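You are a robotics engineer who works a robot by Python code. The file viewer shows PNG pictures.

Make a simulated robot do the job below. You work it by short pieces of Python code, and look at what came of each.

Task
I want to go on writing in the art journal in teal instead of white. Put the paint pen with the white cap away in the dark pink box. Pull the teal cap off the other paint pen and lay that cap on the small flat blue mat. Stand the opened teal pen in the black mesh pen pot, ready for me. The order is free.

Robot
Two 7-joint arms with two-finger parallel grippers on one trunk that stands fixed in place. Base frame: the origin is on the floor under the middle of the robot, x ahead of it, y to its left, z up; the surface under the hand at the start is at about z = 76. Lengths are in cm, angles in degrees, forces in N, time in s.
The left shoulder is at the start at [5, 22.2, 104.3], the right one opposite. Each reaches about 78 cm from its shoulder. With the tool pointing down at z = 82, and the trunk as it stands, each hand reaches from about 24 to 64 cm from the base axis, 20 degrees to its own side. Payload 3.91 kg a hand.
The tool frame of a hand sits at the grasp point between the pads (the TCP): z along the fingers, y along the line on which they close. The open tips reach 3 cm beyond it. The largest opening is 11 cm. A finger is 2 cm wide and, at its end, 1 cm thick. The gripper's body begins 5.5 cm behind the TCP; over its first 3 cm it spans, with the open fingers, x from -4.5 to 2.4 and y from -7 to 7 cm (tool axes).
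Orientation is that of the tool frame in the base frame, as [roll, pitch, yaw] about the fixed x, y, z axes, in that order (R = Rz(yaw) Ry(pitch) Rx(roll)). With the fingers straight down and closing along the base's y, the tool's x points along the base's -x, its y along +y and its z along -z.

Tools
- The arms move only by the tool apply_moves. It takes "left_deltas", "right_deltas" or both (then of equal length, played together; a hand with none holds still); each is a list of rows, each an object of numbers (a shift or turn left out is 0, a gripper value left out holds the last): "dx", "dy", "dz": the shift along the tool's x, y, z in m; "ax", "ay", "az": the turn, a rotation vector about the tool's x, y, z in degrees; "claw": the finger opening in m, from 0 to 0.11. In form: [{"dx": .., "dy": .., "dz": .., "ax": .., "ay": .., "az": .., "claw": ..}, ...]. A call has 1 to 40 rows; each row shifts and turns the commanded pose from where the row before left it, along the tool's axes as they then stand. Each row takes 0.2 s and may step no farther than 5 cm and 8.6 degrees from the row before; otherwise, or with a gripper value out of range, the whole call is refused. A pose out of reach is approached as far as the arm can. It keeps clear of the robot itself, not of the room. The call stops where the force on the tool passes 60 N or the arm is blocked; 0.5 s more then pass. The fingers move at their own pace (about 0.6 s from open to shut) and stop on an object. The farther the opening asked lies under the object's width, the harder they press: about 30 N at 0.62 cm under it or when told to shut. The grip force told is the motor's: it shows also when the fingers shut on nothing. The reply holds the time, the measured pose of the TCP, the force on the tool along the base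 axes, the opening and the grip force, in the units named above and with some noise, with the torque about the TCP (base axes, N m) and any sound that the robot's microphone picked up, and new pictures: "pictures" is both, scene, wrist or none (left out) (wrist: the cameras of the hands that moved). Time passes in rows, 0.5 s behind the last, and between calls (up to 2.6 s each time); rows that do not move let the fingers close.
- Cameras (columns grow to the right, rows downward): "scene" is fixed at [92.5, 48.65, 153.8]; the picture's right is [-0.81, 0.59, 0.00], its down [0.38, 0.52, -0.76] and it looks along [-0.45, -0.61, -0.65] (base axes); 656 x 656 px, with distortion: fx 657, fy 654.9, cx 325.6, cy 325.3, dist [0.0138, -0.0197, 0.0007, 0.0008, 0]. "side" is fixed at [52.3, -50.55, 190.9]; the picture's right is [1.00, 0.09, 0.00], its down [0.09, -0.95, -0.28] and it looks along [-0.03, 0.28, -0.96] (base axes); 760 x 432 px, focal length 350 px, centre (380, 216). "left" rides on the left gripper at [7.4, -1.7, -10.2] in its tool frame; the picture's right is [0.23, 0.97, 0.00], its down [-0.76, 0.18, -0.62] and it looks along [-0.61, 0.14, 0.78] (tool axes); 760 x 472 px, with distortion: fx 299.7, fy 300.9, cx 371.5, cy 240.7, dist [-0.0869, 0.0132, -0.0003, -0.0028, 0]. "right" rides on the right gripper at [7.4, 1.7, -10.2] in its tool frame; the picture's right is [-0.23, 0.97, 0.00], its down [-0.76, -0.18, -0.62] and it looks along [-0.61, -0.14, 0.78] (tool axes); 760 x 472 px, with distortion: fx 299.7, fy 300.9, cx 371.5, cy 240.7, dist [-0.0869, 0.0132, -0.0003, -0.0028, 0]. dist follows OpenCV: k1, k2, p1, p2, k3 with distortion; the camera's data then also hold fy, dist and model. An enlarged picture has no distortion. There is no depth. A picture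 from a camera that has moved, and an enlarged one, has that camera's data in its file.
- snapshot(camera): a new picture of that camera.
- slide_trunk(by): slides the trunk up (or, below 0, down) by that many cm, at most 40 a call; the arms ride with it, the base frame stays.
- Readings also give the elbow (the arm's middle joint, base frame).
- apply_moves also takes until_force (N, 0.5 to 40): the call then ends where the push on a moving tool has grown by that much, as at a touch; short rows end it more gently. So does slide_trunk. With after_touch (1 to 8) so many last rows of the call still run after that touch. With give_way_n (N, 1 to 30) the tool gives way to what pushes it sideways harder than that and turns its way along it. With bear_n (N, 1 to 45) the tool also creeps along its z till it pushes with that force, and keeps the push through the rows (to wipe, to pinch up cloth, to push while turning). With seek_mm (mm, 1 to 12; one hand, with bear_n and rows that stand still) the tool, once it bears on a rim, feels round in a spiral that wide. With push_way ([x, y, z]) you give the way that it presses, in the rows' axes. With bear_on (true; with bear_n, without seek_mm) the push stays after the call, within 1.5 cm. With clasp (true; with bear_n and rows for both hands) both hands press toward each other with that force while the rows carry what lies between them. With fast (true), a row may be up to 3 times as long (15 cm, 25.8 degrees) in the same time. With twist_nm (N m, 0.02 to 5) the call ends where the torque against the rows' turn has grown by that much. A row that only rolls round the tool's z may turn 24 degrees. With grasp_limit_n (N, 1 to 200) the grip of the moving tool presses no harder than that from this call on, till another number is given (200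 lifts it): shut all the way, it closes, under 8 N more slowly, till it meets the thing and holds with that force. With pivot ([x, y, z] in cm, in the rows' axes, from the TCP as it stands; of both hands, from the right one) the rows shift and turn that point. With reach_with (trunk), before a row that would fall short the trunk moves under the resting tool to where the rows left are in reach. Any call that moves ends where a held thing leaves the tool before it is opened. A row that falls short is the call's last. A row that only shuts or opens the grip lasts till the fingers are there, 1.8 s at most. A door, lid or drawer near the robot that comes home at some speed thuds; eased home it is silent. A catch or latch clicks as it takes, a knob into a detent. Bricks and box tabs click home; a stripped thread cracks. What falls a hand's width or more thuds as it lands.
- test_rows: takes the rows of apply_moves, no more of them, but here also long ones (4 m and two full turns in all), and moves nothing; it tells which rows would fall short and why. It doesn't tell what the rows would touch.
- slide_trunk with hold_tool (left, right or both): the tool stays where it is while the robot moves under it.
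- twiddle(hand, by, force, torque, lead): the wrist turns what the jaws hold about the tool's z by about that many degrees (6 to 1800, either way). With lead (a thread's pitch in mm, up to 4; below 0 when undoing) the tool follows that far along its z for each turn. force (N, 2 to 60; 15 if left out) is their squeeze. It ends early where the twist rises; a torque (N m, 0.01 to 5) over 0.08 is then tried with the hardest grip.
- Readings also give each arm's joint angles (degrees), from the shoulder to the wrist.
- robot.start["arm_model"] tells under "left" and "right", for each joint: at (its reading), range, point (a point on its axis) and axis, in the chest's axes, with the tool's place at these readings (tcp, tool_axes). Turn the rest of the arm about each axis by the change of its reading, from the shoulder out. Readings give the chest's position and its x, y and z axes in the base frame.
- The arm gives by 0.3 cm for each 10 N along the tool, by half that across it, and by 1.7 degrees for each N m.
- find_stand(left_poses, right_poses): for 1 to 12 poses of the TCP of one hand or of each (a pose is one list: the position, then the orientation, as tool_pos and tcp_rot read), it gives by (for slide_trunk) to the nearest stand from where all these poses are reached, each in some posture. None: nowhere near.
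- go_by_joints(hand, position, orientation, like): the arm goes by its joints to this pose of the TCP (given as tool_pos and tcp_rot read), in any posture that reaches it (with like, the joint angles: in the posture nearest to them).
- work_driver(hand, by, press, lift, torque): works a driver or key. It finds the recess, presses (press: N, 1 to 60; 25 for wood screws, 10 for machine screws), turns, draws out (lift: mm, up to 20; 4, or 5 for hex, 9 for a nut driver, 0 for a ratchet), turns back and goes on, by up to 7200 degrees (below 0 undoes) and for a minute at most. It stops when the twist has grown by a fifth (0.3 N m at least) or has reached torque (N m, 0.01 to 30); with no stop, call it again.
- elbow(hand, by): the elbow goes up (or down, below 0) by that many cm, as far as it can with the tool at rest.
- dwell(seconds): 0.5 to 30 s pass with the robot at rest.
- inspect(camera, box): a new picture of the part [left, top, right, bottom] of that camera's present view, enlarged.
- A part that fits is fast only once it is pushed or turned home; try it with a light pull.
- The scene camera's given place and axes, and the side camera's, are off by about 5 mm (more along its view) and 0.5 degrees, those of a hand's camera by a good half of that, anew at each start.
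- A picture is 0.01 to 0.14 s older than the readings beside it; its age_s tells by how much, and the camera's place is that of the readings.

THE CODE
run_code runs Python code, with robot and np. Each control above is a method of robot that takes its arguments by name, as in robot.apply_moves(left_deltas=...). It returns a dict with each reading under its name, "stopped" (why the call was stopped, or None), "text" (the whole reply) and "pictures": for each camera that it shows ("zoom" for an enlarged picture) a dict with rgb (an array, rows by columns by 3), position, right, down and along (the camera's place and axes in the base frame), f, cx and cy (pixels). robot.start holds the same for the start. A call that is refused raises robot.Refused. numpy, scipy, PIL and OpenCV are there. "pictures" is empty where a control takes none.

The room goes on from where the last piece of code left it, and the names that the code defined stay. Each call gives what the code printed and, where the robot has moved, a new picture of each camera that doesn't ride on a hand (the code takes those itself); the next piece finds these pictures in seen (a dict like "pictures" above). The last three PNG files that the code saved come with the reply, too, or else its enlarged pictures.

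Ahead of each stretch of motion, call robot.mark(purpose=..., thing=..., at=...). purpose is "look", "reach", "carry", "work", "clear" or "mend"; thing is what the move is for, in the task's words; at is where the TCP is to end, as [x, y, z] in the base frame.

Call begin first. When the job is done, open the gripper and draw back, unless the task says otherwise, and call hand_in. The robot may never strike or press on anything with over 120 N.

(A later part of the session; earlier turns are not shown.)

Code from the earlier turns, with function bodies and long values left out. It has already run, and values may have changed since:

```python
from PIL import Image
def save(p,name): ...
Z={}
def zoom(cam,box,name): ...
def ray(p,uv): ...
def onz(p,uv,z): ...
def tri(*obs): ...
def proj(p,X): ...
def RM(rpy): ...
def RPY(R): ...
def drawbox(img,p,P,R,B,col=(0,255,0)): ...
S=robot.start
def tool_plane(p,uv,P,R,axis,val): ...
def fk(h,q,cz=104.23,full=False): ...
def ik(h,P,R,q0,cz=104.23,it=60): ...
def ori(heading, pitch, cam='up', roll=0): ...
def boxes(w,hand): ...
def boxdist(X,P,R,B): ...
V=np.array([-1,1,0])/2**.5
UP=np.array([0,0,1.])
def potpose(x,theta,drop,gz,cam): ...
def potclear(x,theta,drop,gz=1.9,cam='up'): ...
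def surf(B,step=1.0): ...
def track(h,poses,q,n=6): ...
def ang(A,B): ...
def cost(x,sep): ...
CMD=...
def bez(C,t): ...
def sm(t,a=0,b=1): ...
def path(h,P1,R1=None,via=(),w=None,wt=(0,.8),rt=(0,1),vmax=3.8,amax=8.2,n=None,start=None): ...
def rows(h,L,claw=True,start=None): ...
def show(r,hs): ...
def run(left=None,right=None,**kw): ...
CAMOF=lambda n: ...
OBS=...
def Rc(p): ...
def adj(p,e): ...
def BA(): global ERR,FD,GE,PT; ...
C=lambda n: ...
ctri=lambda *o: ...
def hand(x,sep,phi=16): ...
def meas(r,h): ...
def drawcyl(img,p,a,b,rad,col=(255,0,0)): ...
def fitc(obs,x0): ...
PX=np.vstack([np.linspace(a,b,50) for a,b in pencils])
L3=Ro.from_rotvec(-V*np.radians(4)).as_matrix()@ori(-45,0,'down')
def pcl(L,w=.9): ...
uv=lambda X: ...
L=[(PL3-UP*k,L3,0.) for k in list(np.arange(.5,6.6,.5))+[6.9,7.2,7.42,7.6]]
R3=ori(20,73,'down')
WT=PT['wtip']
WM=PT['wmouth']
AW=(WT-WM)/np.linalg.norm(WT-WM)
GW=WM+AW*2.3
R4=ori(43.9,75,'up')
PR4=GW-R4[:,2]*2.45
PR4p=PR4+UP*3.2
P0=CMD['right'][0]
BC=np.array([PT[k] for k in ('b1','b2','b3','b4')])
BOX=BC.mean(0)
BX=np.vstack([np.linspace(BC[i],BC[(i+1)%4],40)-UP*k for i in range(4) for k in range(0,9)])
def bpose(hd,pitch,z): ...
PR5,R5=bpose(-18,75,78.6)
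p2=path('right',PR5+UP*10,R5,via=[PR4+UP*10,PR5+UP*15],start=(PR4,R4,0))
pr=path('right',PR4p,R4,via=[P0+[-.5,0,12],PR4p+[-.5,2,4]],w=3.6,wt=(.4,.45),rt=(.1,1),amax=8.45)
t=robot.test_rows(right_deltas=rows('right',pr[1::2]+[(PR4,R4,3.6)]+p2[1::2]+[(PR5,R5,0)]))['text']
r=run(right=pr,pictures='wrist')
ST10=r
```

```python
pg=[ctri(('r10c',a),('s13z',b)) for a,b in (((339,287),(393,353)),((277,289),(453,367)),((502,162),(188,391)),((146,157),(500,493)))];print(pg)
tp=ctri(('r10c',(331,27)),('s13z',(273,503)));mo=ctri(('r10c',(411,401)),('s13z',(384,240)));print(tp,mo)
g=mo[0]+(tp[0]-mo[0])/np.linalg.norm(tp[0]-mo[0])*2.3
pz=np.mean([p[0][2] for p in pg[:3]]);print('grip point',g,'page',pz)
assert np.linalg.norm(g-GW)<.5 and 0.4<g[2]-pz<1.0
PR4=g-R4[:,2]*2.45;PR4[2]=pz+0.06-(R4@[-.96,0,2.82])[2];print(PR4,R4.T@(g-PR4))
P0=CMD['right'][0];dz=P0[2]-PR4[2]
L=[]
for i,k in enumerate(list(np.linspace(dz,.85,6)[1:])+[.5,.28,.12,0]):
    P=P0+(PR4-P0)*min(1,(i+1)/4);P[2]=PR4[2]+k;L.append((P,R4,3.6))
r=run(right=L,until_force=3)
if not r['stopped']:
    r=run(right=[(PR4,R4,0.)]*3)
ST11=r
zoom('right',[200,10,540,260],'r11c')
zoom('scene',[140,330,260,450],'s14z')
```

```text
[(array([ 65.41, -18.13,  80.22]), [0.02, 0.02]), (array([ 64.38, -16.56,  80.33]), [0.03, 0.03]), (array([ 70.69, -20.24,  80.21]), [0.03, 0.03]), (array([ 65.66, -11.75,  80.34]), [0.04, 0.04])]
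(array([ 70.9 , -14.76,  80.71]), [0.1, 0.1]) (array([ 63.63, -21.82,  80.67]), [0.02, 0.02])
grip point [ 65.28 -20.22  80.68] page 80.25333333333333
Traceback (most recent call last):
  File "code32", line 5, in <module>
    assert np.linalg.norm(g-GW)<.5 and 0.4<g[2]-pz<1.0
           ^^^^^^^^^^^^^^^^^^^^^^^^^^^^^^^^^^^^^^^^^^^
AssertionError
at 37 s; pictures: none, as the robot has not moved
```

```python
OBS['wtip'].append(('r10c',(331,27)));OBS['wmouth'].append(('r10c',(411,401)))
OBS['pg1']=[('r10c',(339,287)),('s13z',(393,353)),('r_white',(431,207))]
OBS['pg3']=[('r10c',(502,162)),('s13z',(188,391)),('r_white',(354,304))]
OBS['pg4']=[('r10c',(146,157)),('s13z',(500,493))]
OBS['pg5']=[('r10c',(569,193)),('s13z',(151,353)),('r_white',(288,348))]
OBS['dot1'].append(('r8c',(327,26)));OBS['dot2'].append(('r8c',(386,151)))
OBS['m1']+= [('r8c',(39,168)),('r10',(183,97))];OBS['m2']+=[('r10',(106,129))];OBS['m4']+=[('r8c',(602,261))]
for k in ('pg1','pg3','pg5'):print(k,ctri(*OBS[k]),proj(C('r_white'),ctri(*OBS[k][:2])[0]))
OBS['pg1'][2]=('r_white',(410,208))
BA()
```

```text
pg1 (array([ 65.5 , -17.73,  80.68]), [0.4, 0.06, 0.4]) [400.09 200.85]
pg3 (array([ 70.5 , -20.03,  79.91]), [0.35, 0.38, 0.7]) [335.72 331.47]
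pg5 (array([ 70.94, -22.02,  80.43]), [0.23, 0.06, 0.18]) [274.56 346.34]
rms 1.4513155800975845 max 19.532144556124802 {'scene': array([-0.05,  0.32,  0.85,  0.19, -0.15,  0.35]), 'side': array([-0.21, -0.03,  0.15, -0.03,  0.29, -0.09]), 'left': array([ 0.06, -0.14, -0.21, -0.04, -0.23, -0.21]), 'right': array([-0.  , -0.1 , -0.1 , -0.1 , -0.04, -0.1 ])} [0.96 2.83 0.06] [0.01 0.15 0.02] [[-0.01  0.   -0.01 -0.03 -0.03  0.06]
 [-0.01  0.01 -0.01 -0.05 -0.09  0.04]
 [-0.02  0.11  0.01 -0.07 -0.04  0.04]
 [ 0.01 -0.03  0.    0.06  0.03 -0.03]
 [-0.08 -0.03  0.01  0.04 -0.07 -0.05]]
tail [46.29 -5.87 76.62] [0.06 0.05 0.17]
mouth [ 52.39 -11.92  76.78] [0.06 0.05 0.17]
pink [ 50.32 -15.35  76.19] [0.06 0.07 0.18]
m1 [62.73 -5.04 76.56] [0.07 0.05 0.16]
m2 [57.31 -0.17 76.5 ] [0.07 0.06 0.17]
m3 [70.    3.05 76.56] [0.09 0.06 0.16]
m4 [64.59  7.91 76.5 ] [0.08 0.07 0.16]
dot1 [59.23  0.47 76.55] [0.07 0.05 0.16]
dot2 [61.74  1.93 76.54] [0.07 0.05 0.16]
wtip [ 70.92 -14.74  80.99] [0.07 0.07 0.17]
wmouth [ 63.82 -21.53  81.28] [0.07 0.07 0.17]
p1 [68.58  7.89 90.48] [0.09 0.07 0.17]
p3 [67.3   9.15 90.49] [0.09 0.08 0.17]
b1 [ 54.94 -70.9   84.95] [0.14 0.21 0.29]
b2 [ 44.43 -60.42  85.01] [0.1  0.16 0.25]
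b3 [ 52.18 -52.65  85.12] [0.11 0.16 0.24]
b4 [ 62.68 -63.23  84.98] [0.14 0.18 0.26]
pg1 [ 65.52 -18.04  80.6 ] [0.07 0.07 0.17]
pg3 [ 70.67 -20.08  80.55] [0.08 0.09 0.19]
pg4 [ 65.74 -11.75  80.61] [0.07 0.07 0.16]
pg5 [ 70.95 -22.06  80.57] [0.08 0.08 0.18]
at 37 s; pictures: none, as the robot has not moved
```

```python
for k in ('pg1','pg3','pg5'):OBS[k]=OBS[k][:2]
OBS['wmouth']=OBS['wmouth'][:3]
BA()
for z in (80.7,81.0,81.3):
    a=onz(C('r10c'),(331,27),z-.2);b=onz(C('r10c'),(411,401),z+.07);print(z,a,b,np.linalg.norm(a-b).round(2),b+(a-b)/np.linalg.norm(a-b)*2.3)
Pr,Rr=meas(ST10,'right')
for n in ('s13z','r10c'):
    img=np.ascontiguousarray(Z[n]['rgb']).astype(np.uint8).copy()
    drawbox(img,C(n),Pr,Rr,boxes(3.66,'right')[0:4:2]);drawcyl(img,C(n),PT['wmouth'],PT['wtip'],.65,(0,255,255))
    Image.fromarray(img).save('o_'+n+'.png')
```

```text
rms 0.5339031541248491 max 2.3491921057957748 {'scene': array([-0.04,  0.25,  0.76,  0.15, -0.14,  0.37]), 'side': array([-0.21, -0.03,  0.15, -0.03,  0.28, -0.08]), 'left': array([ 0.06, -0.11, -0.23, -0.01, -0.23, -0.19]), 'right': array([-0.  , -0.05, -0.12,  0.  , -0.05, -0.11])} [0.96 2.8  0.06] [0.01 0.15 0.02] [[-0.    0.01 -0.   -0.02 -0.02  0.05]
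 [-0.01  0.01 -0.01 -0.04 -0.08  0.05]
 [-0.02  0.07  0.01 -0.06 -0.04  0.04]
 [ 0.02 -0.06  0.01  0.08  0.04 -0.02]
 [-0.03 -0.01 -0.    0.02 -0.04 -0.05]]
tail [46.27 -5.85 76.59] [0.05 0.05 0.17]
mouth [ 52.38 -11.91  76.75] [0.06 0.05 0.17]
pink [ 50.3  -15.34  76.16] [0.06 0.06 0.18]
m1 [62.72 -5.03 76.53] [0.07 0.05 0.17]
m2 [57.31 -0.15 76.47] [0.07 0.06 0.17]
m3 [70.    3.07 76.53] [0.08 0.07 0.17]
m4 [64.59  7.93 76.47] [0.08 0.07 0.16]
dot1 [59.22  0.49 76.53] [0.07 0.05 0.17]
dot2 [61.73  1.95 76.51] [0.07 0.05 0.16]
wtip [ 70.91 -14.74  80.95] [0.06 0.06 0.17]
wmouth [ 63.81 -21.5   81.25] [0.07 0.06 0.17]
p1 [68.58  7.91 90.47] [0.09 0.07 0.17]
p3 [67.3   9.16 90.48] [0.09 0.08 0.17]
b1 [ 54.93 -70.9   84.93] [0.14 0.21 0.3 ]
b2 [ 44.42 -60.42  84.99] [0.1  0.16 0.25]
b3 [ 52.17 -52.65  85.1 ] [0.11 0.15 0.24]
b4 [ 62.67 -63.23  84.97] [0.14 0.17 0.28]
pg1 [ 65.49 -18.08  80.51] [0.07 0.07 0.19]
pg3 [ 70.71 -20.19  80.48] [0.07 0.09 0.2 ]
pg4 [ 65.73 -11.78  80.55] [0.06 0.06 0.16]
pg5 [ 70.97 -22.15  80.51] [0.07 0.09 0.21]
80.7 [ 71.   -14.75  80.5 ] [ 63.67 -21.8   80.77] 10.17 [ 65.33 -20.21  80.71]
81.0 [ 70.98 -14.81  80.8 ] [ 63.77 -21.74  81.07] 10.0 [ 65.43 -20.15  81.01]
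81.3 [ 70.95 -14.87  81.1 ] [ 63.87 -21.68  81.37] 9.83 [ 65.53 -20.09  81.31]
at 37 s; pictures: o_s13z.png, o_r10c.png
```

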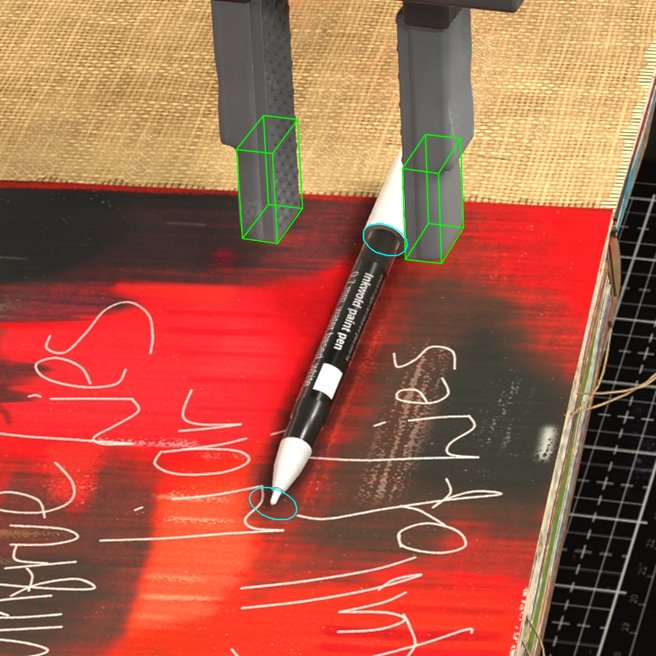

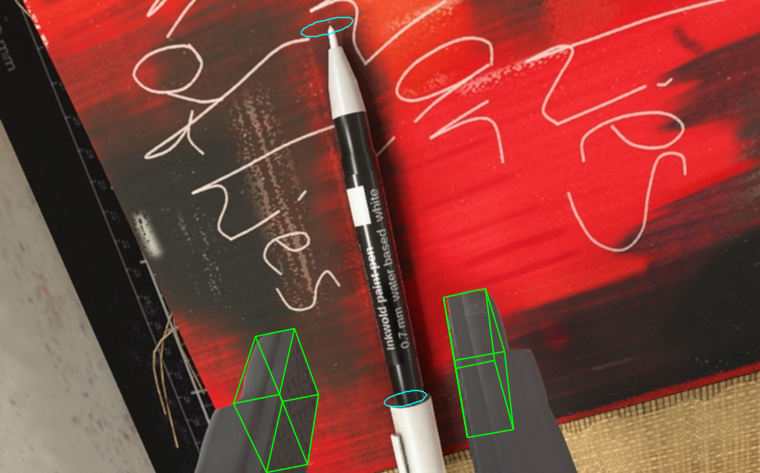

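```python
g=np.array([65.48,-20.0,81.15])
PR4=g-R4[:,2]*2.45;PR4[2]=80.5-(R4@[-.96,0,2.8])[2];print(PR4,R4.T@(g-PR4))
P0=CMD['right'][0];dz=P0[2]-PR4[2]
L=[]
for i,k in enumerate(list(np.linspace(dz,.85,6)[1:])+[.5,.28,.12,0]):
    P=P0+(PR4-P0)*min(1,(i+1)/4);P[2]=PR4[2]+k;L.append((P,R4,3.6))
r=run(right=L,until_force=3)
if not r['stopped']:
    r=run(right=[(PR4,R4,0.)]*3)
ST11=r
zoom('right',[200,10,540,260],'r11c')
zoom('scene',[140,330,260,450],'s14z')
```

```text
[ 65.02 -20.44  83.45] [0.02 0.   2.39]
t 39.4 stopped None chest [-0.1, 0.06, 104.3]
right pos [65.02, -20.55, 83.61] err [-0.   -0.11  0.16] rot err [-0.23 -0.1   0.1 ] 
  F [0.0, 1.0, -0.2] M [-0.01, 0.0, -0.03] w 3.53 g 0.2 q [95.8, 19.2, -115.5, 39.2, -60.8, 66.5, -29.3] elbow [33.51, -30.53, 106.31]
  > right joints allow a turn about the tool's z of: [210.0, -140.0]
t 40.4 stopped None chest [-0.1, 0.06, 104.3]
right pos [65.03, -20.55, 83.6] err [ 0.01 -0.11  0.15] rot err [-0.23 -0.1   0.1 ] 
  F [-0.4, -0.6, -0.5] M [-0.01, 0.01, 0.03] w 0.8 g 30.0 q [95.8, 19.2, -115.5, 39.2, -60.8, 66.5, -29.3] elbow [33.51, -30.53, 106.31]
  > right joints allow a turn about the tool's z of: [210.0, -140.0]
r11c (473, 760, 3) {'position': array([ 69.31, -18.66,  95.52]), 'right': array([ 0.52, -0.85, -0.06]), 'down': array([-0.77, -0.49,  0.41]), 'along': array([-0.37, -0.17, -0.91]), 'f': 525.0, 'cx': 379.7, 'cy': 437.6, 'age_s': 0.025}
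s14z (656, 656, 3) {'position': array([ 92.5 ,  48.65, 153.8 ]), 'right': array([-0.81,  0.59,  0.  ]), 'down': array([ 0.38,  0.52, -0.76]), 'along': array([-0.45, -0.61, -0.65]), 'f': 3581.1, 'cx': 1012.3, 'cy': -25.3, 'age_s': 0.113}
at 40 s; pictures: scene, side, r11c.png, s14z.png
```

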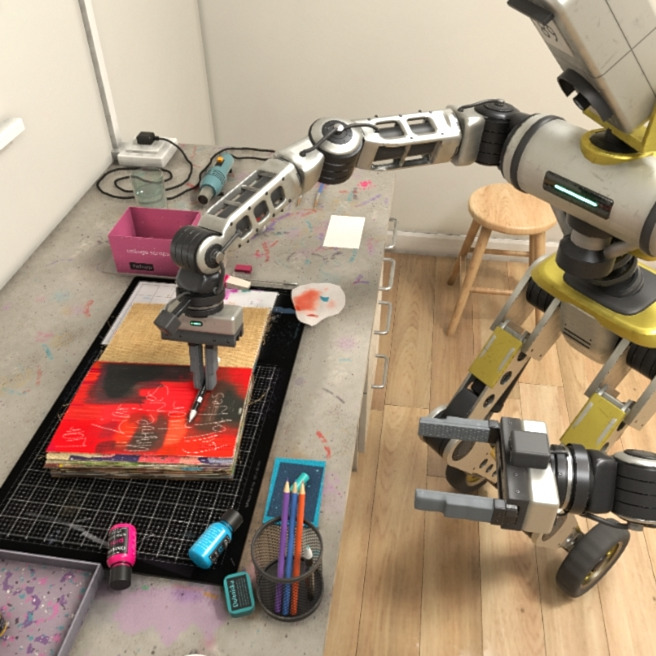

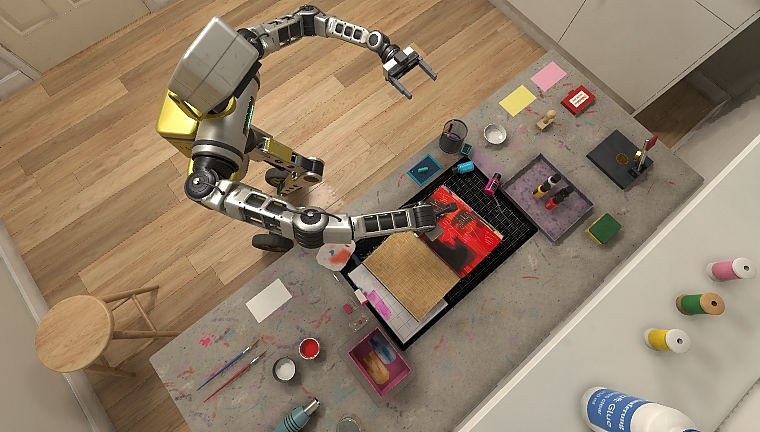

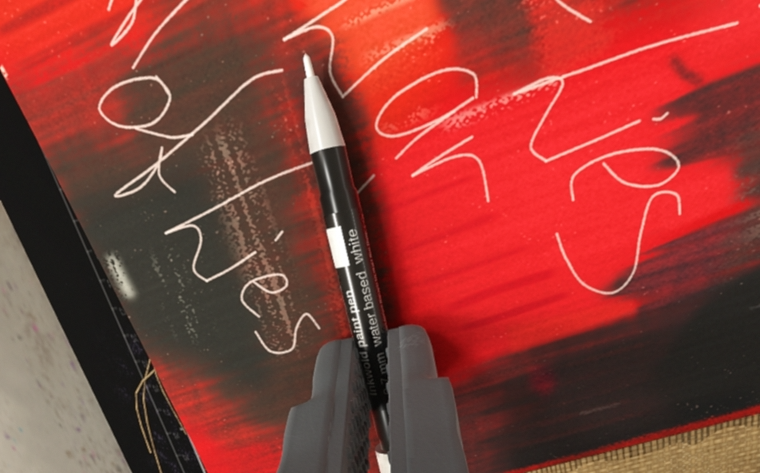

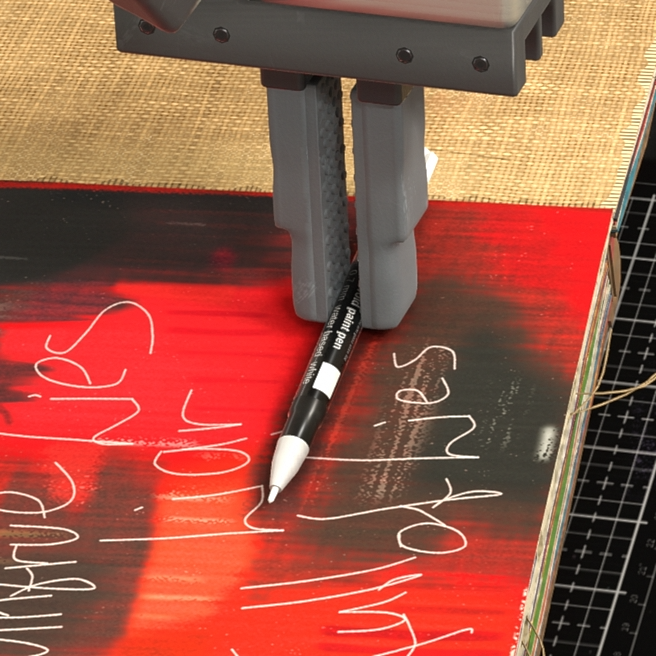

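```python
Z['d0']=S['pictures']['side'];Z['s0']=S['pictures']['scene']
for z in (120,130,140,150):
    a=onz(Z['d0'],(600,278),z);b=onz(Z['l7'],(300,240),z);print(z,'shelf edge v',(a@V).round(1),(b@V).round(1))
print('wall v',onz(Z['d0'],(560,312),76.1)@V)
Pr,Rr=meas(ST11,'right')
WN=Rr.T@(PT['wtip']-Pr);WN[1]=0;WE=Rr.T@(np.array([61.28,-23.9,81.38])-Pr);WE[1]=0;print(WN,WE)
BC=np.array([PT[k] for k in ('b1','b2','b3','b4')]);BOX=BC.mean(0)
BX=np.vstack([np.linspace(BC[i],BC[(i+1)%4],40)-UP*k for i in range(4) for k in range(0,9)])
R5=ori(-17,75,'up');PR5=np.r_[BOX[:2],78.3]-R5@((WN+WE)/2);PR5p=PR5+UP*9.3
pr=path('right',PR5p,R5,via=[PR4+[0,0,11],PR5p+[7,13,3]],rt=(.1,.95),vmax=3.6)
for P,R,_ in pr:
    pen=np.linspace(WN,WE,20)@R.T+P
    print(P,'pen low',pen[:,2].min().round(1),'box',np.linalg.norm(pen[:,None]-BX,axis=2).min().round(1),'wrist',np.linalg.norm(P-19*R[:,2]-[5,-22.2,104.3]).round(1),'v',((surf(boxes(1,'right'))@R.T+P)@V).min().round(1))
print(robot.test_rows(right_deltas=rows('right',pr+[(PR5,R5,0.)]))['text'])
```

```text
120 shelf edge v -94.7 -65.9
130 shelf edge v -91.6 -77.9
140 shelf edge v -88.5 -89.9
150 shelf edge v -85.4 -101.9
wall v -107.20470681053676
[7.31 0.   4.69] [-5.43  0.    0.85]
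[ 65.02 -20.44  83.63] pen low 81.0 box 30.2 wrist 56.6 v -66.4
[ 65.01 -20.48  84.16] pen low 81.5 box 30.1 wrist 56.5 v -66.5
[ 64.98 -20.64  85.  ] pen low 82.4 box 30.0 wrist 56.5 v -66.6
[ 64.89 -21.06  86.08] pen low 83.4 box 29.6 wrist 56.3 v -66.8
[ 64.69 -21.91  87.32] pen low 84.7 box 28.8 wrist 56.0 v -67.3
[ 64.36 -23.36  88.59] pen low 86.0 box 27.5 wrist 55.7 v -68.1
[ 63.91 -25.26  89.67] pen low 87.0 box 25.9 wrist 55.2 v -69.1
[ 63.35 -27.53  90.53] pen low 87.9 box 23.9 wrist 54.8 v -70.3
[ 62.7  -30.12  91.2 ] pen low 88.6 box 21.6 wrist 54.4 v -71.6
[ 61.96 -32.96  91.68] pen low 89.0 box 19.2 wrist 54.1 v -73.5
[ 61.13 -36.01  91.99] pen low 89.4 box 16.5 wrist 53.9 v -75.5
[ 60.23 -39.19  92.15] pen low 89.5 box 13.7 wrist 53.9 v -77.4
[ 59.26 -42.47  92.17] pen low 89.5 box 10.9 wrist 54.0 v -79.3
[ 58.22 -45.77  92.07] pen low 89.4 box 8.2 wrist 54.2 v -81.2
[ 57.12 -49.05  91.85] pen low 89.2 box 5.9 wrist 54.6 v -82.9
[ 55.98 -52.24  91.54] pen low 88.9 box 4.2 wrist 55.0 v -84.5
[ 54.82 -55.22  91.15] pen low 88.5 box 3.7 wrist 55.5 v -85.9
[ 53.82 -57.57  90.78] pen low 88.1 box 3.2 wrist 56.0 v -86.9
[ 53.03 -59.28  90.47] pen low 87.8 box 2.8 wrist 56.3 v -87.6
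[ 52.45 -60.44  90.23] pen low 87.6 box 2.9 wrist 56.6 v -88.0
[ 52.11 -61.11  90.08] pen low 87.4 box 3.0 wrist 56.7 v -88.2
[ 51.99 -61.32  90.03] pen low 87.4 box 2.9 wrist 56.8 v -88.3
every row is in reach
at 40 s; pictures: scene, side
```

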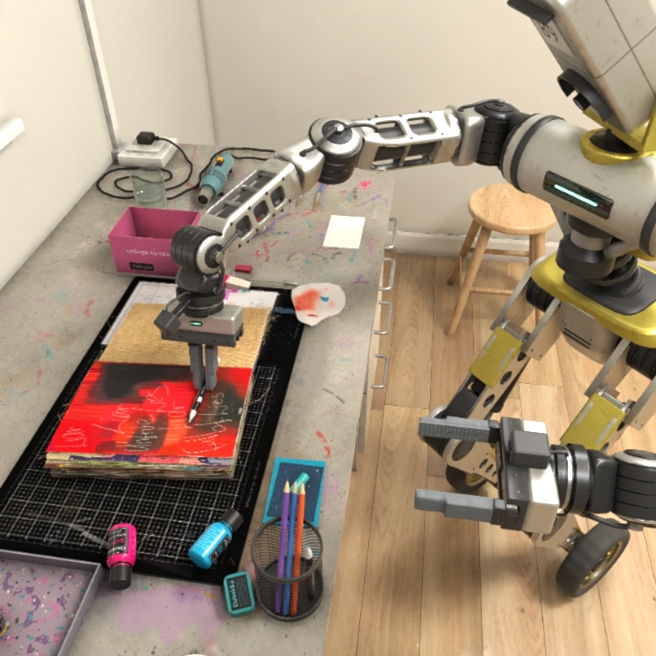

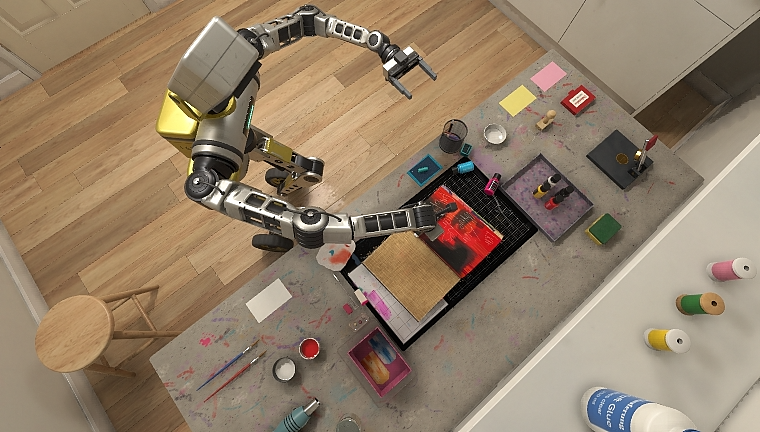

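```python
robot.mark(purpose='carry',thing='paint pen with the white cap into the dark pink box',at=[float(x) for x in PR5])
r=run(right=pr,pictures='wrist');ST12=r
Z['r12']=r['pictures']['right']
zoom('right',[130,0,630,310],'r12c')
zoom('scene',[85,145,235,295],'s15z')
zoom('side',[330,315,430,405],'d15z')
```

```text
t 45.1 stopped None chest [-0.1, 0.05, 104.35]
right pos [51.88, -61.47, 90.08] err [-0.11 -0.15  0.05] rot err [-0.22 -0.1  -0.29] 
  F [-0.8, 0.2, 0.1] M [0.01, 0.02, 0.01] w 0.8 g 30.2 q [107.4, 58.0, -119.8, 36.6, -70.9, 73.8, -7.6] elbow [21.54, -46.37, 108.59]
  > right joints allow a turn about the tool's z of: [180.0, -160.0]
r12c (473, 760, 3) {'position': array([ 55.85, -64.36, 101.85]), 'right': array([-0.49, -0.87, -0.05]), 'down': array([-0.81,  0.43,  0.41]), 'along': array([-0.33,  0.24, -0.91]), 'f': 405.8, 'cx': 360.7, 'cy': 369.5, 'age_s': 0.035}
s15z (656, 656, 3) {'position': array([ 92.5 ,  48.65, 153.8 ]), 'right': array([-0.81,  0.59,  0.  ]), 'down': array([ 0.38,  0.52, -0.76]), 'along': array([-0.45, -0.61, -0.65]), 'f': 2864.9, 'cx': 1049.7, 'cy': 788.5, 'age_s': 0.09}
d15z (432, 760, 3) {'position': array([ 52.3 , -50.55, 190.9 ]), 'right': array([1.  , 0.09, 0.  ]), 'down': array([ 0.09, -0.95, -0.28]), 'along': array([-0.03,  0.28, -0.96]), 'f': 1682.5, 'cx': 380.0, 'cy': -475.2, 'age_s': 0.079}
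at 45 s; pictures: scene, side, r12c.png, s15z.png, d15z.png
```

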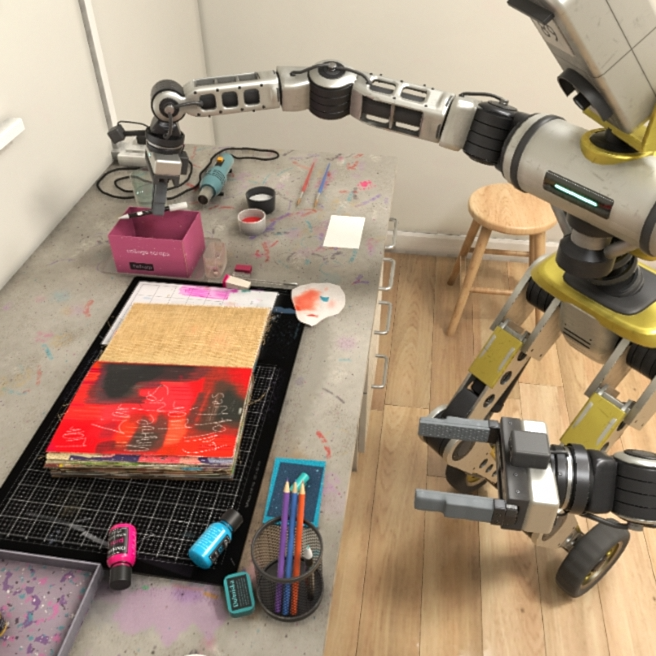

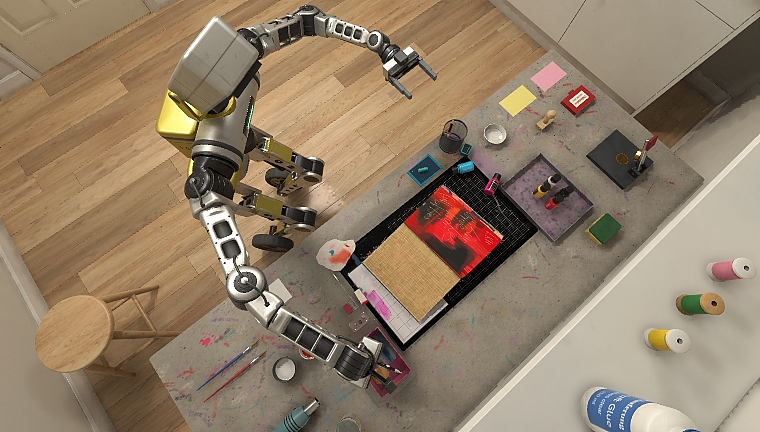

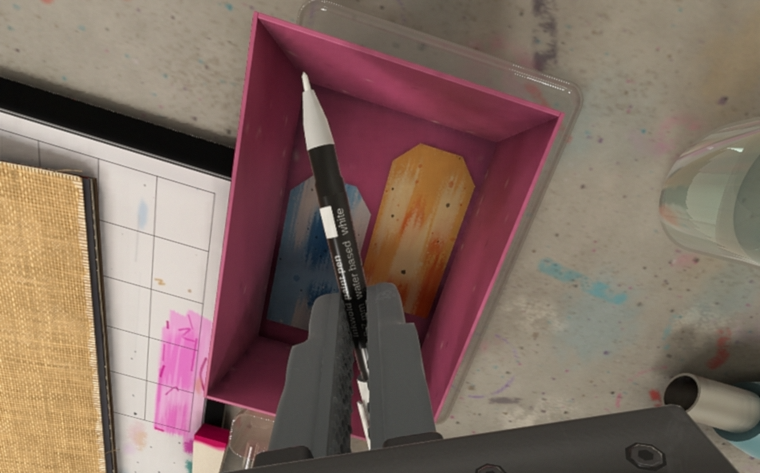

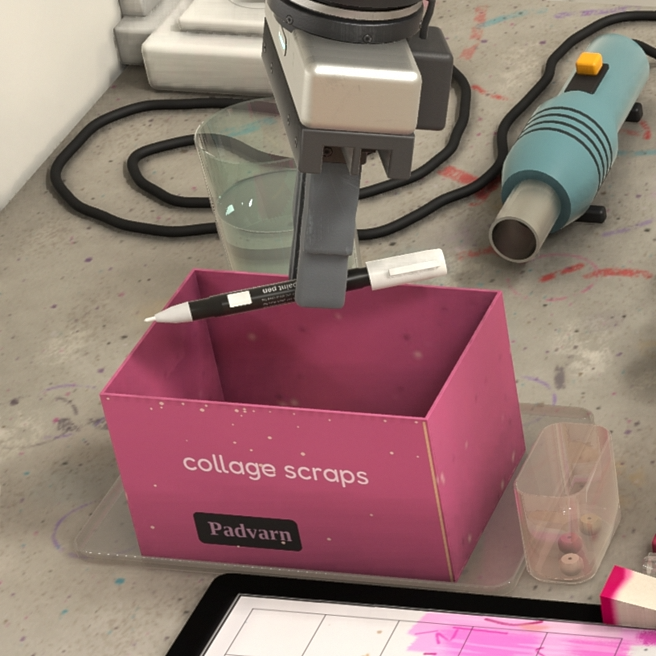

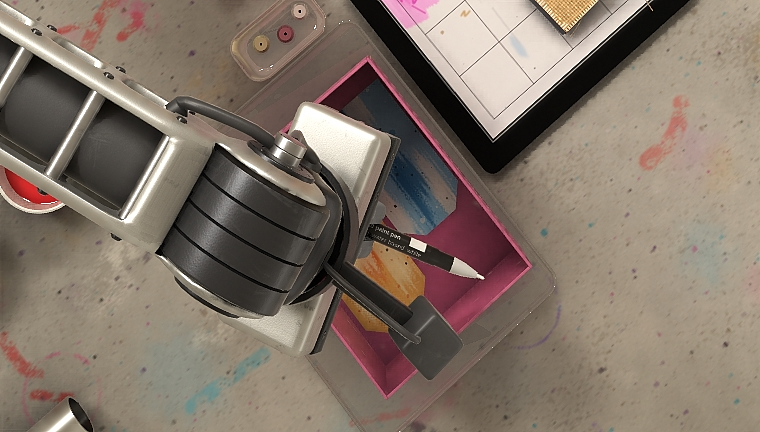

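```python
Pr,Rr=meas(ST12,'right')
nb=[ctri(*OBS['b1'],('r12c',(563,112))),ctri(*OBS['b2']),ctri(*OBS['b3'],('r12c',(204,399))),ctri(*OBS['b4'],('r12c',(253,12)))]
for a,b in zip(nb,BC):print(a,b)
print('floor corner',ctri(('r12c',(498,143)),('d_box',(384,370))),'tag',ctri(('r12c',(462,156)),('d_box',(394,334))),ctri(('r12c',(421,143)),('d_box',(423,307))))
n_=ctri(('r12c',(304,73)),('s15z',(145,320)),('d15z',(485,279)));print('nib',n_,Pr+Rr@WN)
print('end px',proj(C('s15z'),Pr+Rr@WE))
for x in (2.0,2.2,2.4):print('housing edge',tool_plane(C('r12c'),(560,422),Pr,Rr,0,x))
BC=np.array([a[0] for a in nb]);BX=np.vstack([np.linspace(BC[i],BC[(i+1)%4],60)-UP*k for i in range(4) for k in range(0,9)])
for dz in (8.5,9,9.3,9.6):
    P=Pr-UP*dz;pen=np.linspace(WN,WE,20)@Rr.T+P
    print(dz,'pen z',pen[[0,-1],2],'walls',np.linalg.norm(pen[:,None,:2]-BX[:,:2],axis=2).min(1)[[0,-1]],'hand',boxdist(BX,P,Rr,boxes(2.4,'right')).round(2))
print('glass',ctri(('s15z',(268,128)),('d0',(349,429))))
```

```text
(array([ 54.97, -70.94,  84.91]), [0.08, 0.02, 0.09]) [ 54.93 -70.9   84.93]
(array([ 44.42, -60.41,  84.98]), [0.01, 0.0, 0.01]) [ 44.42 -60.42  84.99]
(array([ 52.13, -52.6 ,  85.17]), [0.07, 0.06, 0.11]) [ 52.17 -52.65  85.1 ]
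(array([ 62.71, -63.15,  85.05]), [0.04, 0.1, 0.09]) [ 62.67 -63.23  84.97]
floor corner (array([ 54.88, -71.31,  74.58]), [0.04, 0.04]) tag (array([ 55.3 , -68.97,  76.07]), [0.02, 0.02]) (array([ 56.93, -67.13,  77.13]), [0.01, 0.01])
nib (array([ 59.85, -63.81,  87.44]), [0.03, 0.02, 0.03]) [ 59.79 -63.87  87.43]
end px [444.49 257.93]
housing edge [ 2.    3.87 -5.42]
housing edge [ 2.2   3.79 -5.59]
housing edge [ 2.4   3.71 -5.76]
8.5 pen z [78.93 79.36] walls [1.57 1.62] hand 1.13
9 pen z [78.43 78.86] walls [1.57 1.62] hand 0.63
9.3 pen z [78.13 78.56] walls [1.57 1.62] hand 0.33
9.6 pen z [77.83 78.26] walls [1.57 1.62] hand 0.03
glass (array([ 47.21, -78.78,  86.6 ]), [0.1, 0.1])
at 45 s; pictures: none, as the robot has not moved
```

```python
P0=CMD['right'][0]
L=[(P0-UP*k,R5,0.) for k in list(np.arange(.5,8.1,.5))+[8.45,8.8,9.05,9.25]]
r=run(right=L,until_force=3)
assert not r['stopped']
P0=CMD['right'][0];PRend=P0+np.array([-7,7,20])
robot.mark(purpose='clear',thing='paint pen with the white cap in the dark pink box',at=[float(x) for x in PRend])
r=run(right=[(P0,R5,1.4),(P0,R5,2.0),(P0,R5,2.6)]);ST13=r
zoom('right',[130,0,630,310],'r13c')
zoom('scene',[85,145,235,295],'s16z')
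zoom('side',[330,315,430,405],'d16z')
```

```text
t 49.4 stopped None chest [-0.1, 0.06, 104.35]
right pos [52.0, -61.39, 80.96] err [ 0.01 -0.07  0.18] rot err [ 0.25  0.1  -0.19] 
  F [0.5, -0.5, 0.5] M [0.0, 0.02, 0.01] w 0.8 g 30.0 q [93.9, 58.1, -117.2, 36.1, -66.6, 63.0, -8.8] elbow [22.2, -46.6, 104.43]
  > right joints allow a turn about the tool's z of: [180.0, -160.0]
t 50.6 stopped None chest [-0.1, 0.06, 104.35]
right pos [52.01, -61.38, 80.96] err [ 0.02 -0.06  0.18] rot err [ 0.25  0.1  -0.19] 
  F [0.3, -0.4, -0.2] M [0.01, 0.01, 0.0] w 2.62 g 0.1 q [93.9, 58.1, -117.2, 36.1, -66.6, 63.0, -8.8] elbow [22.2, -46.6, 104.43]
  > right joints allow a turn about the tool's z of: [180.0, -160.0]
r13c (473, 760, 3) {'position': array([ 55.71, -64.37,  92.85]), 'right': array([-0.49, -0.87, -0.06]), 'down': array([-0.81,  0.43,  0.4 ]), 'along': array([-0.32,  0.25, -0.91]), 'f': 405.8, 'cx': 360.7, 'cy': 369.5, 'age_s': 0.048}
s16z (656, 656, 3) {'position': array([ 92.5 ,  48.65, 153.8 ]), 'right': array([-0.81,  0.59,  0.  ]), 'down': array([ 0.38,  0.52, -0.76]), 'along': array([-0.45, -0.61, -0.65]), 'f': 2864.9, 'cx': 1049.7, 'cy': 788.5, 'age_s': 0.069}
d16z (432, 760, 3) {'position': array([ 52.3 , -50.55, 190.9 ]), 'right': array([1.  , 0.09, 0.  ]), 'down': array([ 0.09, -0.95, -0.28]), 'along': array([-0.03,  0.28, -0.96]), 'f': 1682.5, 'cx': 380.0, 'cy': -475.2, 'age_s': 0.058}
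at 51 s; pictures: scene, side, r13c.png, s16z.png, d16z.png
```

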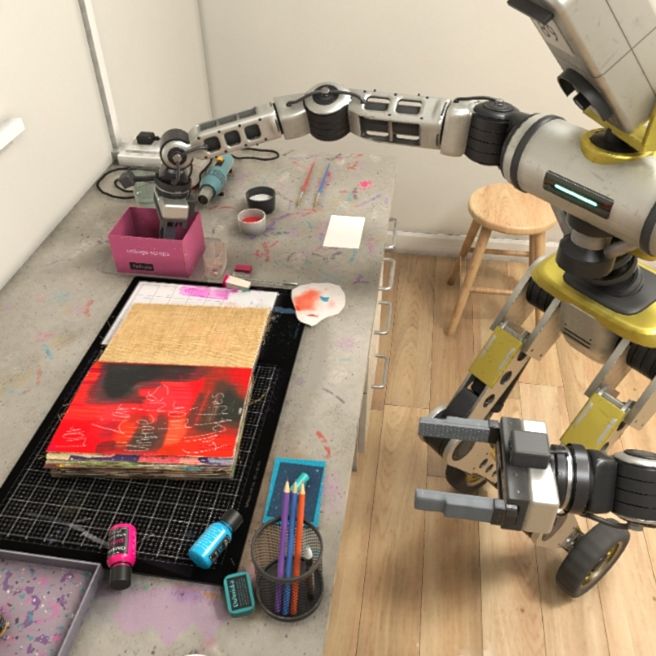

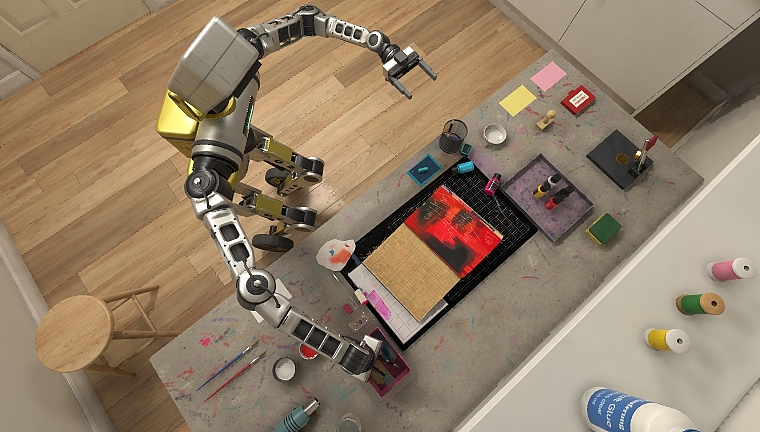

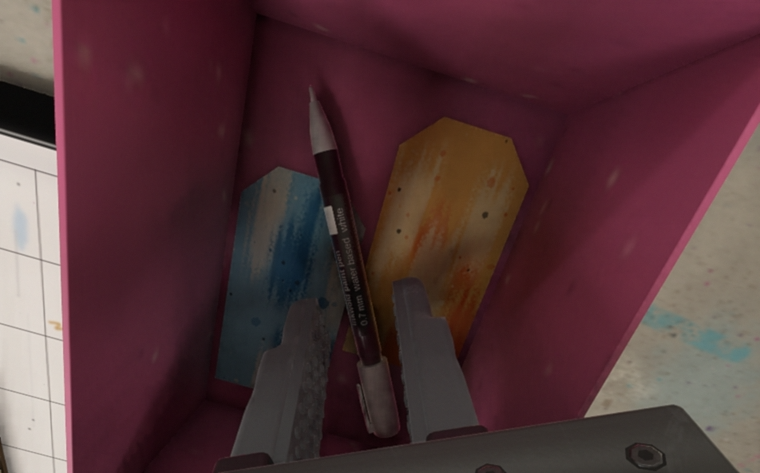

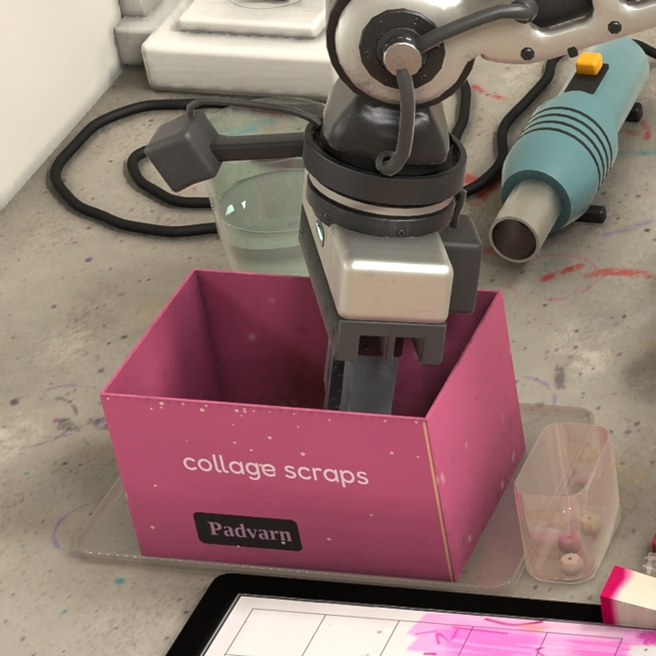

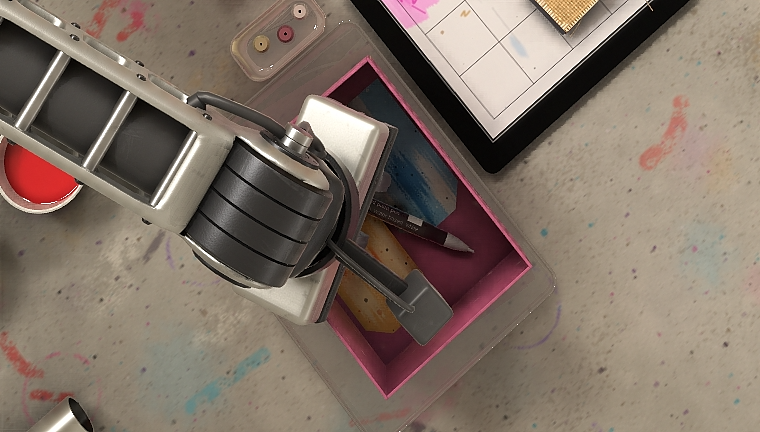

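```python
pr=path('right',PRend,R5,via=[P0+UP*16],w=9,wt=(.55,1),vmax=3.3)
cl=[round(boxdist(BX,P,R,boxes(w,'right')),1) for P,R,w in pr];print(cl)
assert min(cl)>.5
r=run(right=pr)
zoom('side',[330,315,430,405],'d17z')
zoom('side',[395,110,505,190],'d18z')
zoom('scene',[200,445,385,630],'s18z')
```

```text
[np.float64(1.1), np.float64(1.5), np.float64(2.2), np.float64(3.1), np.float64(5.3), np.float64(7.1), np.float64(9.0), np.float64(10.8), np.float64(12.0), np.float64(12.7), np.float64(12.9)]
t 53.3 stopped None chest [-0.1, 0.06, 104.33]
right pos [45.17, -54.46, 100.87] err [ 0.18 -0.14  0.09] rot err [ 0.13 -0.   -0.1 ] 
  F [0.0, 0.0, 1.1] M [-0.02, 0.0, 0.01] w 9.07 g 0.1 q [135.1, 73.2, -120.2, 73.5, -85.9, 91.7, 14.4] elbow [13.29, -50.11, 110.82]
  > right joints allow a turn about the tool's z of: [150.0, -180.0]
d17z (432, 760, 3) {'position': array([ 52.3 , -50.55, 190.9 ]), 'right': array([1.  , 0.09, 0.  ]), 'down': array([ 0.09, -0.95, -0.28]), 'along': array([-0.03,  0.28, -0.96]), 'f': 1682.5, 'cx': 380.0, 'cy': -475.2, 'age_s': 0.114}
d18z (432, 760, 3) {'position': array([ 52.3 , -50.55, 190.9 ]), 'right': array([1.  , 0.09, 0.  ]), 'down': array([ 0.09, -0.95, -0.28]), 'along': array([-0.03,  0.28, -0.96]), 'f': 1892.8, 'cx': 2.0, 'cy': 572.4, 'age_s': 0.114}
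s18z (656, 656, 3) {'position': array([ 92.5 ,  48.65, 153.8 ]), 'right': array([-0.81,  0.59,  0.  ]), 'down': array([ 0.38,  0.52, -0.76]), 'along': array([-0.45, -0.61, -0.65]), 'f': 2331.8, 'cx': 445.5, 'cy': -425.8, 'age_s': 0.058}
at 53 s; pictures: scene, side, d17z.png, d18z.png, s18z.png
```

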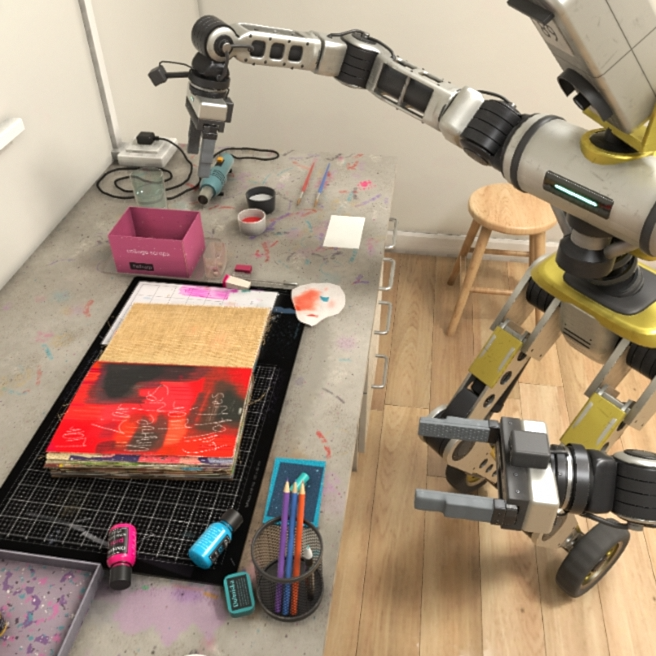

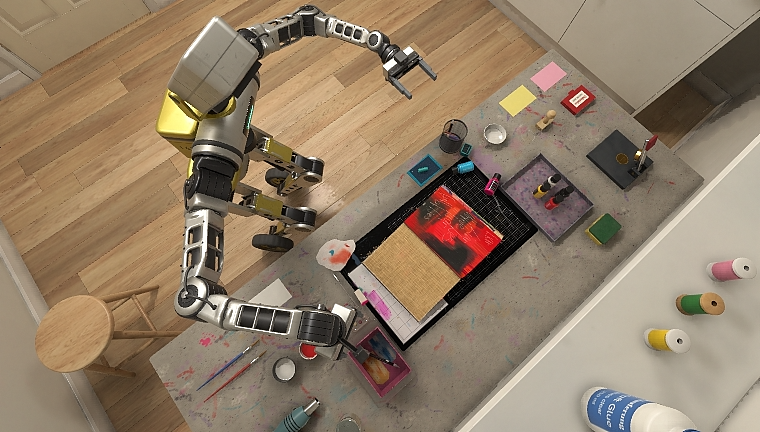

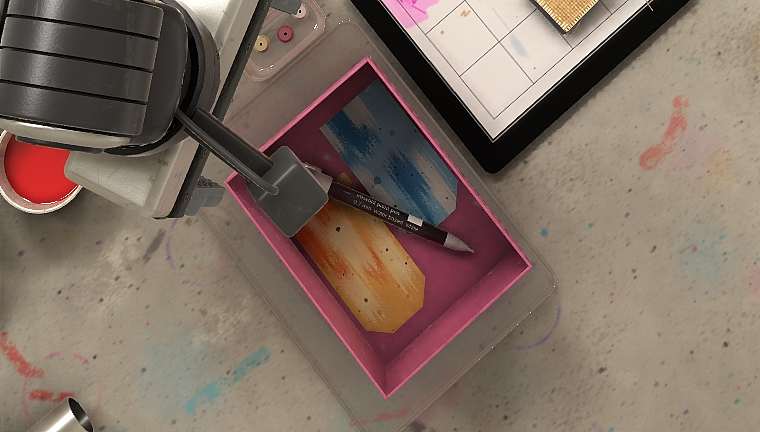

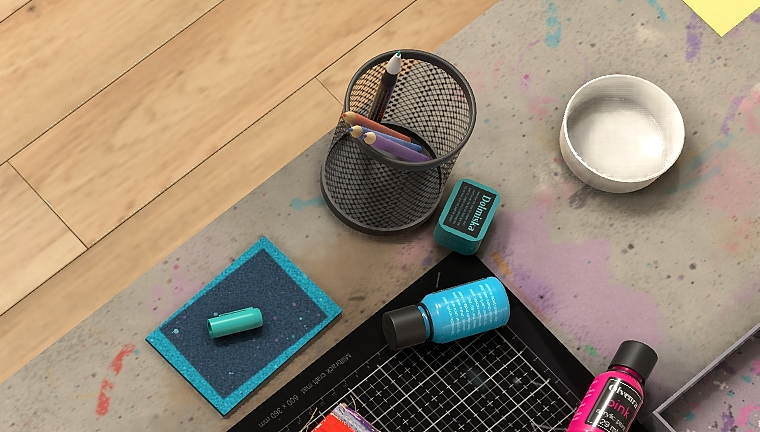

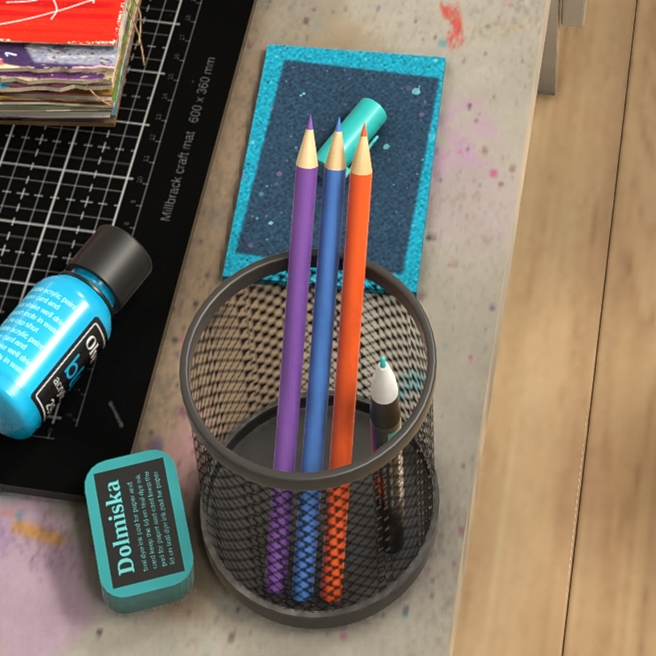

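Request:
hand_in()

```text
Handed in.
```

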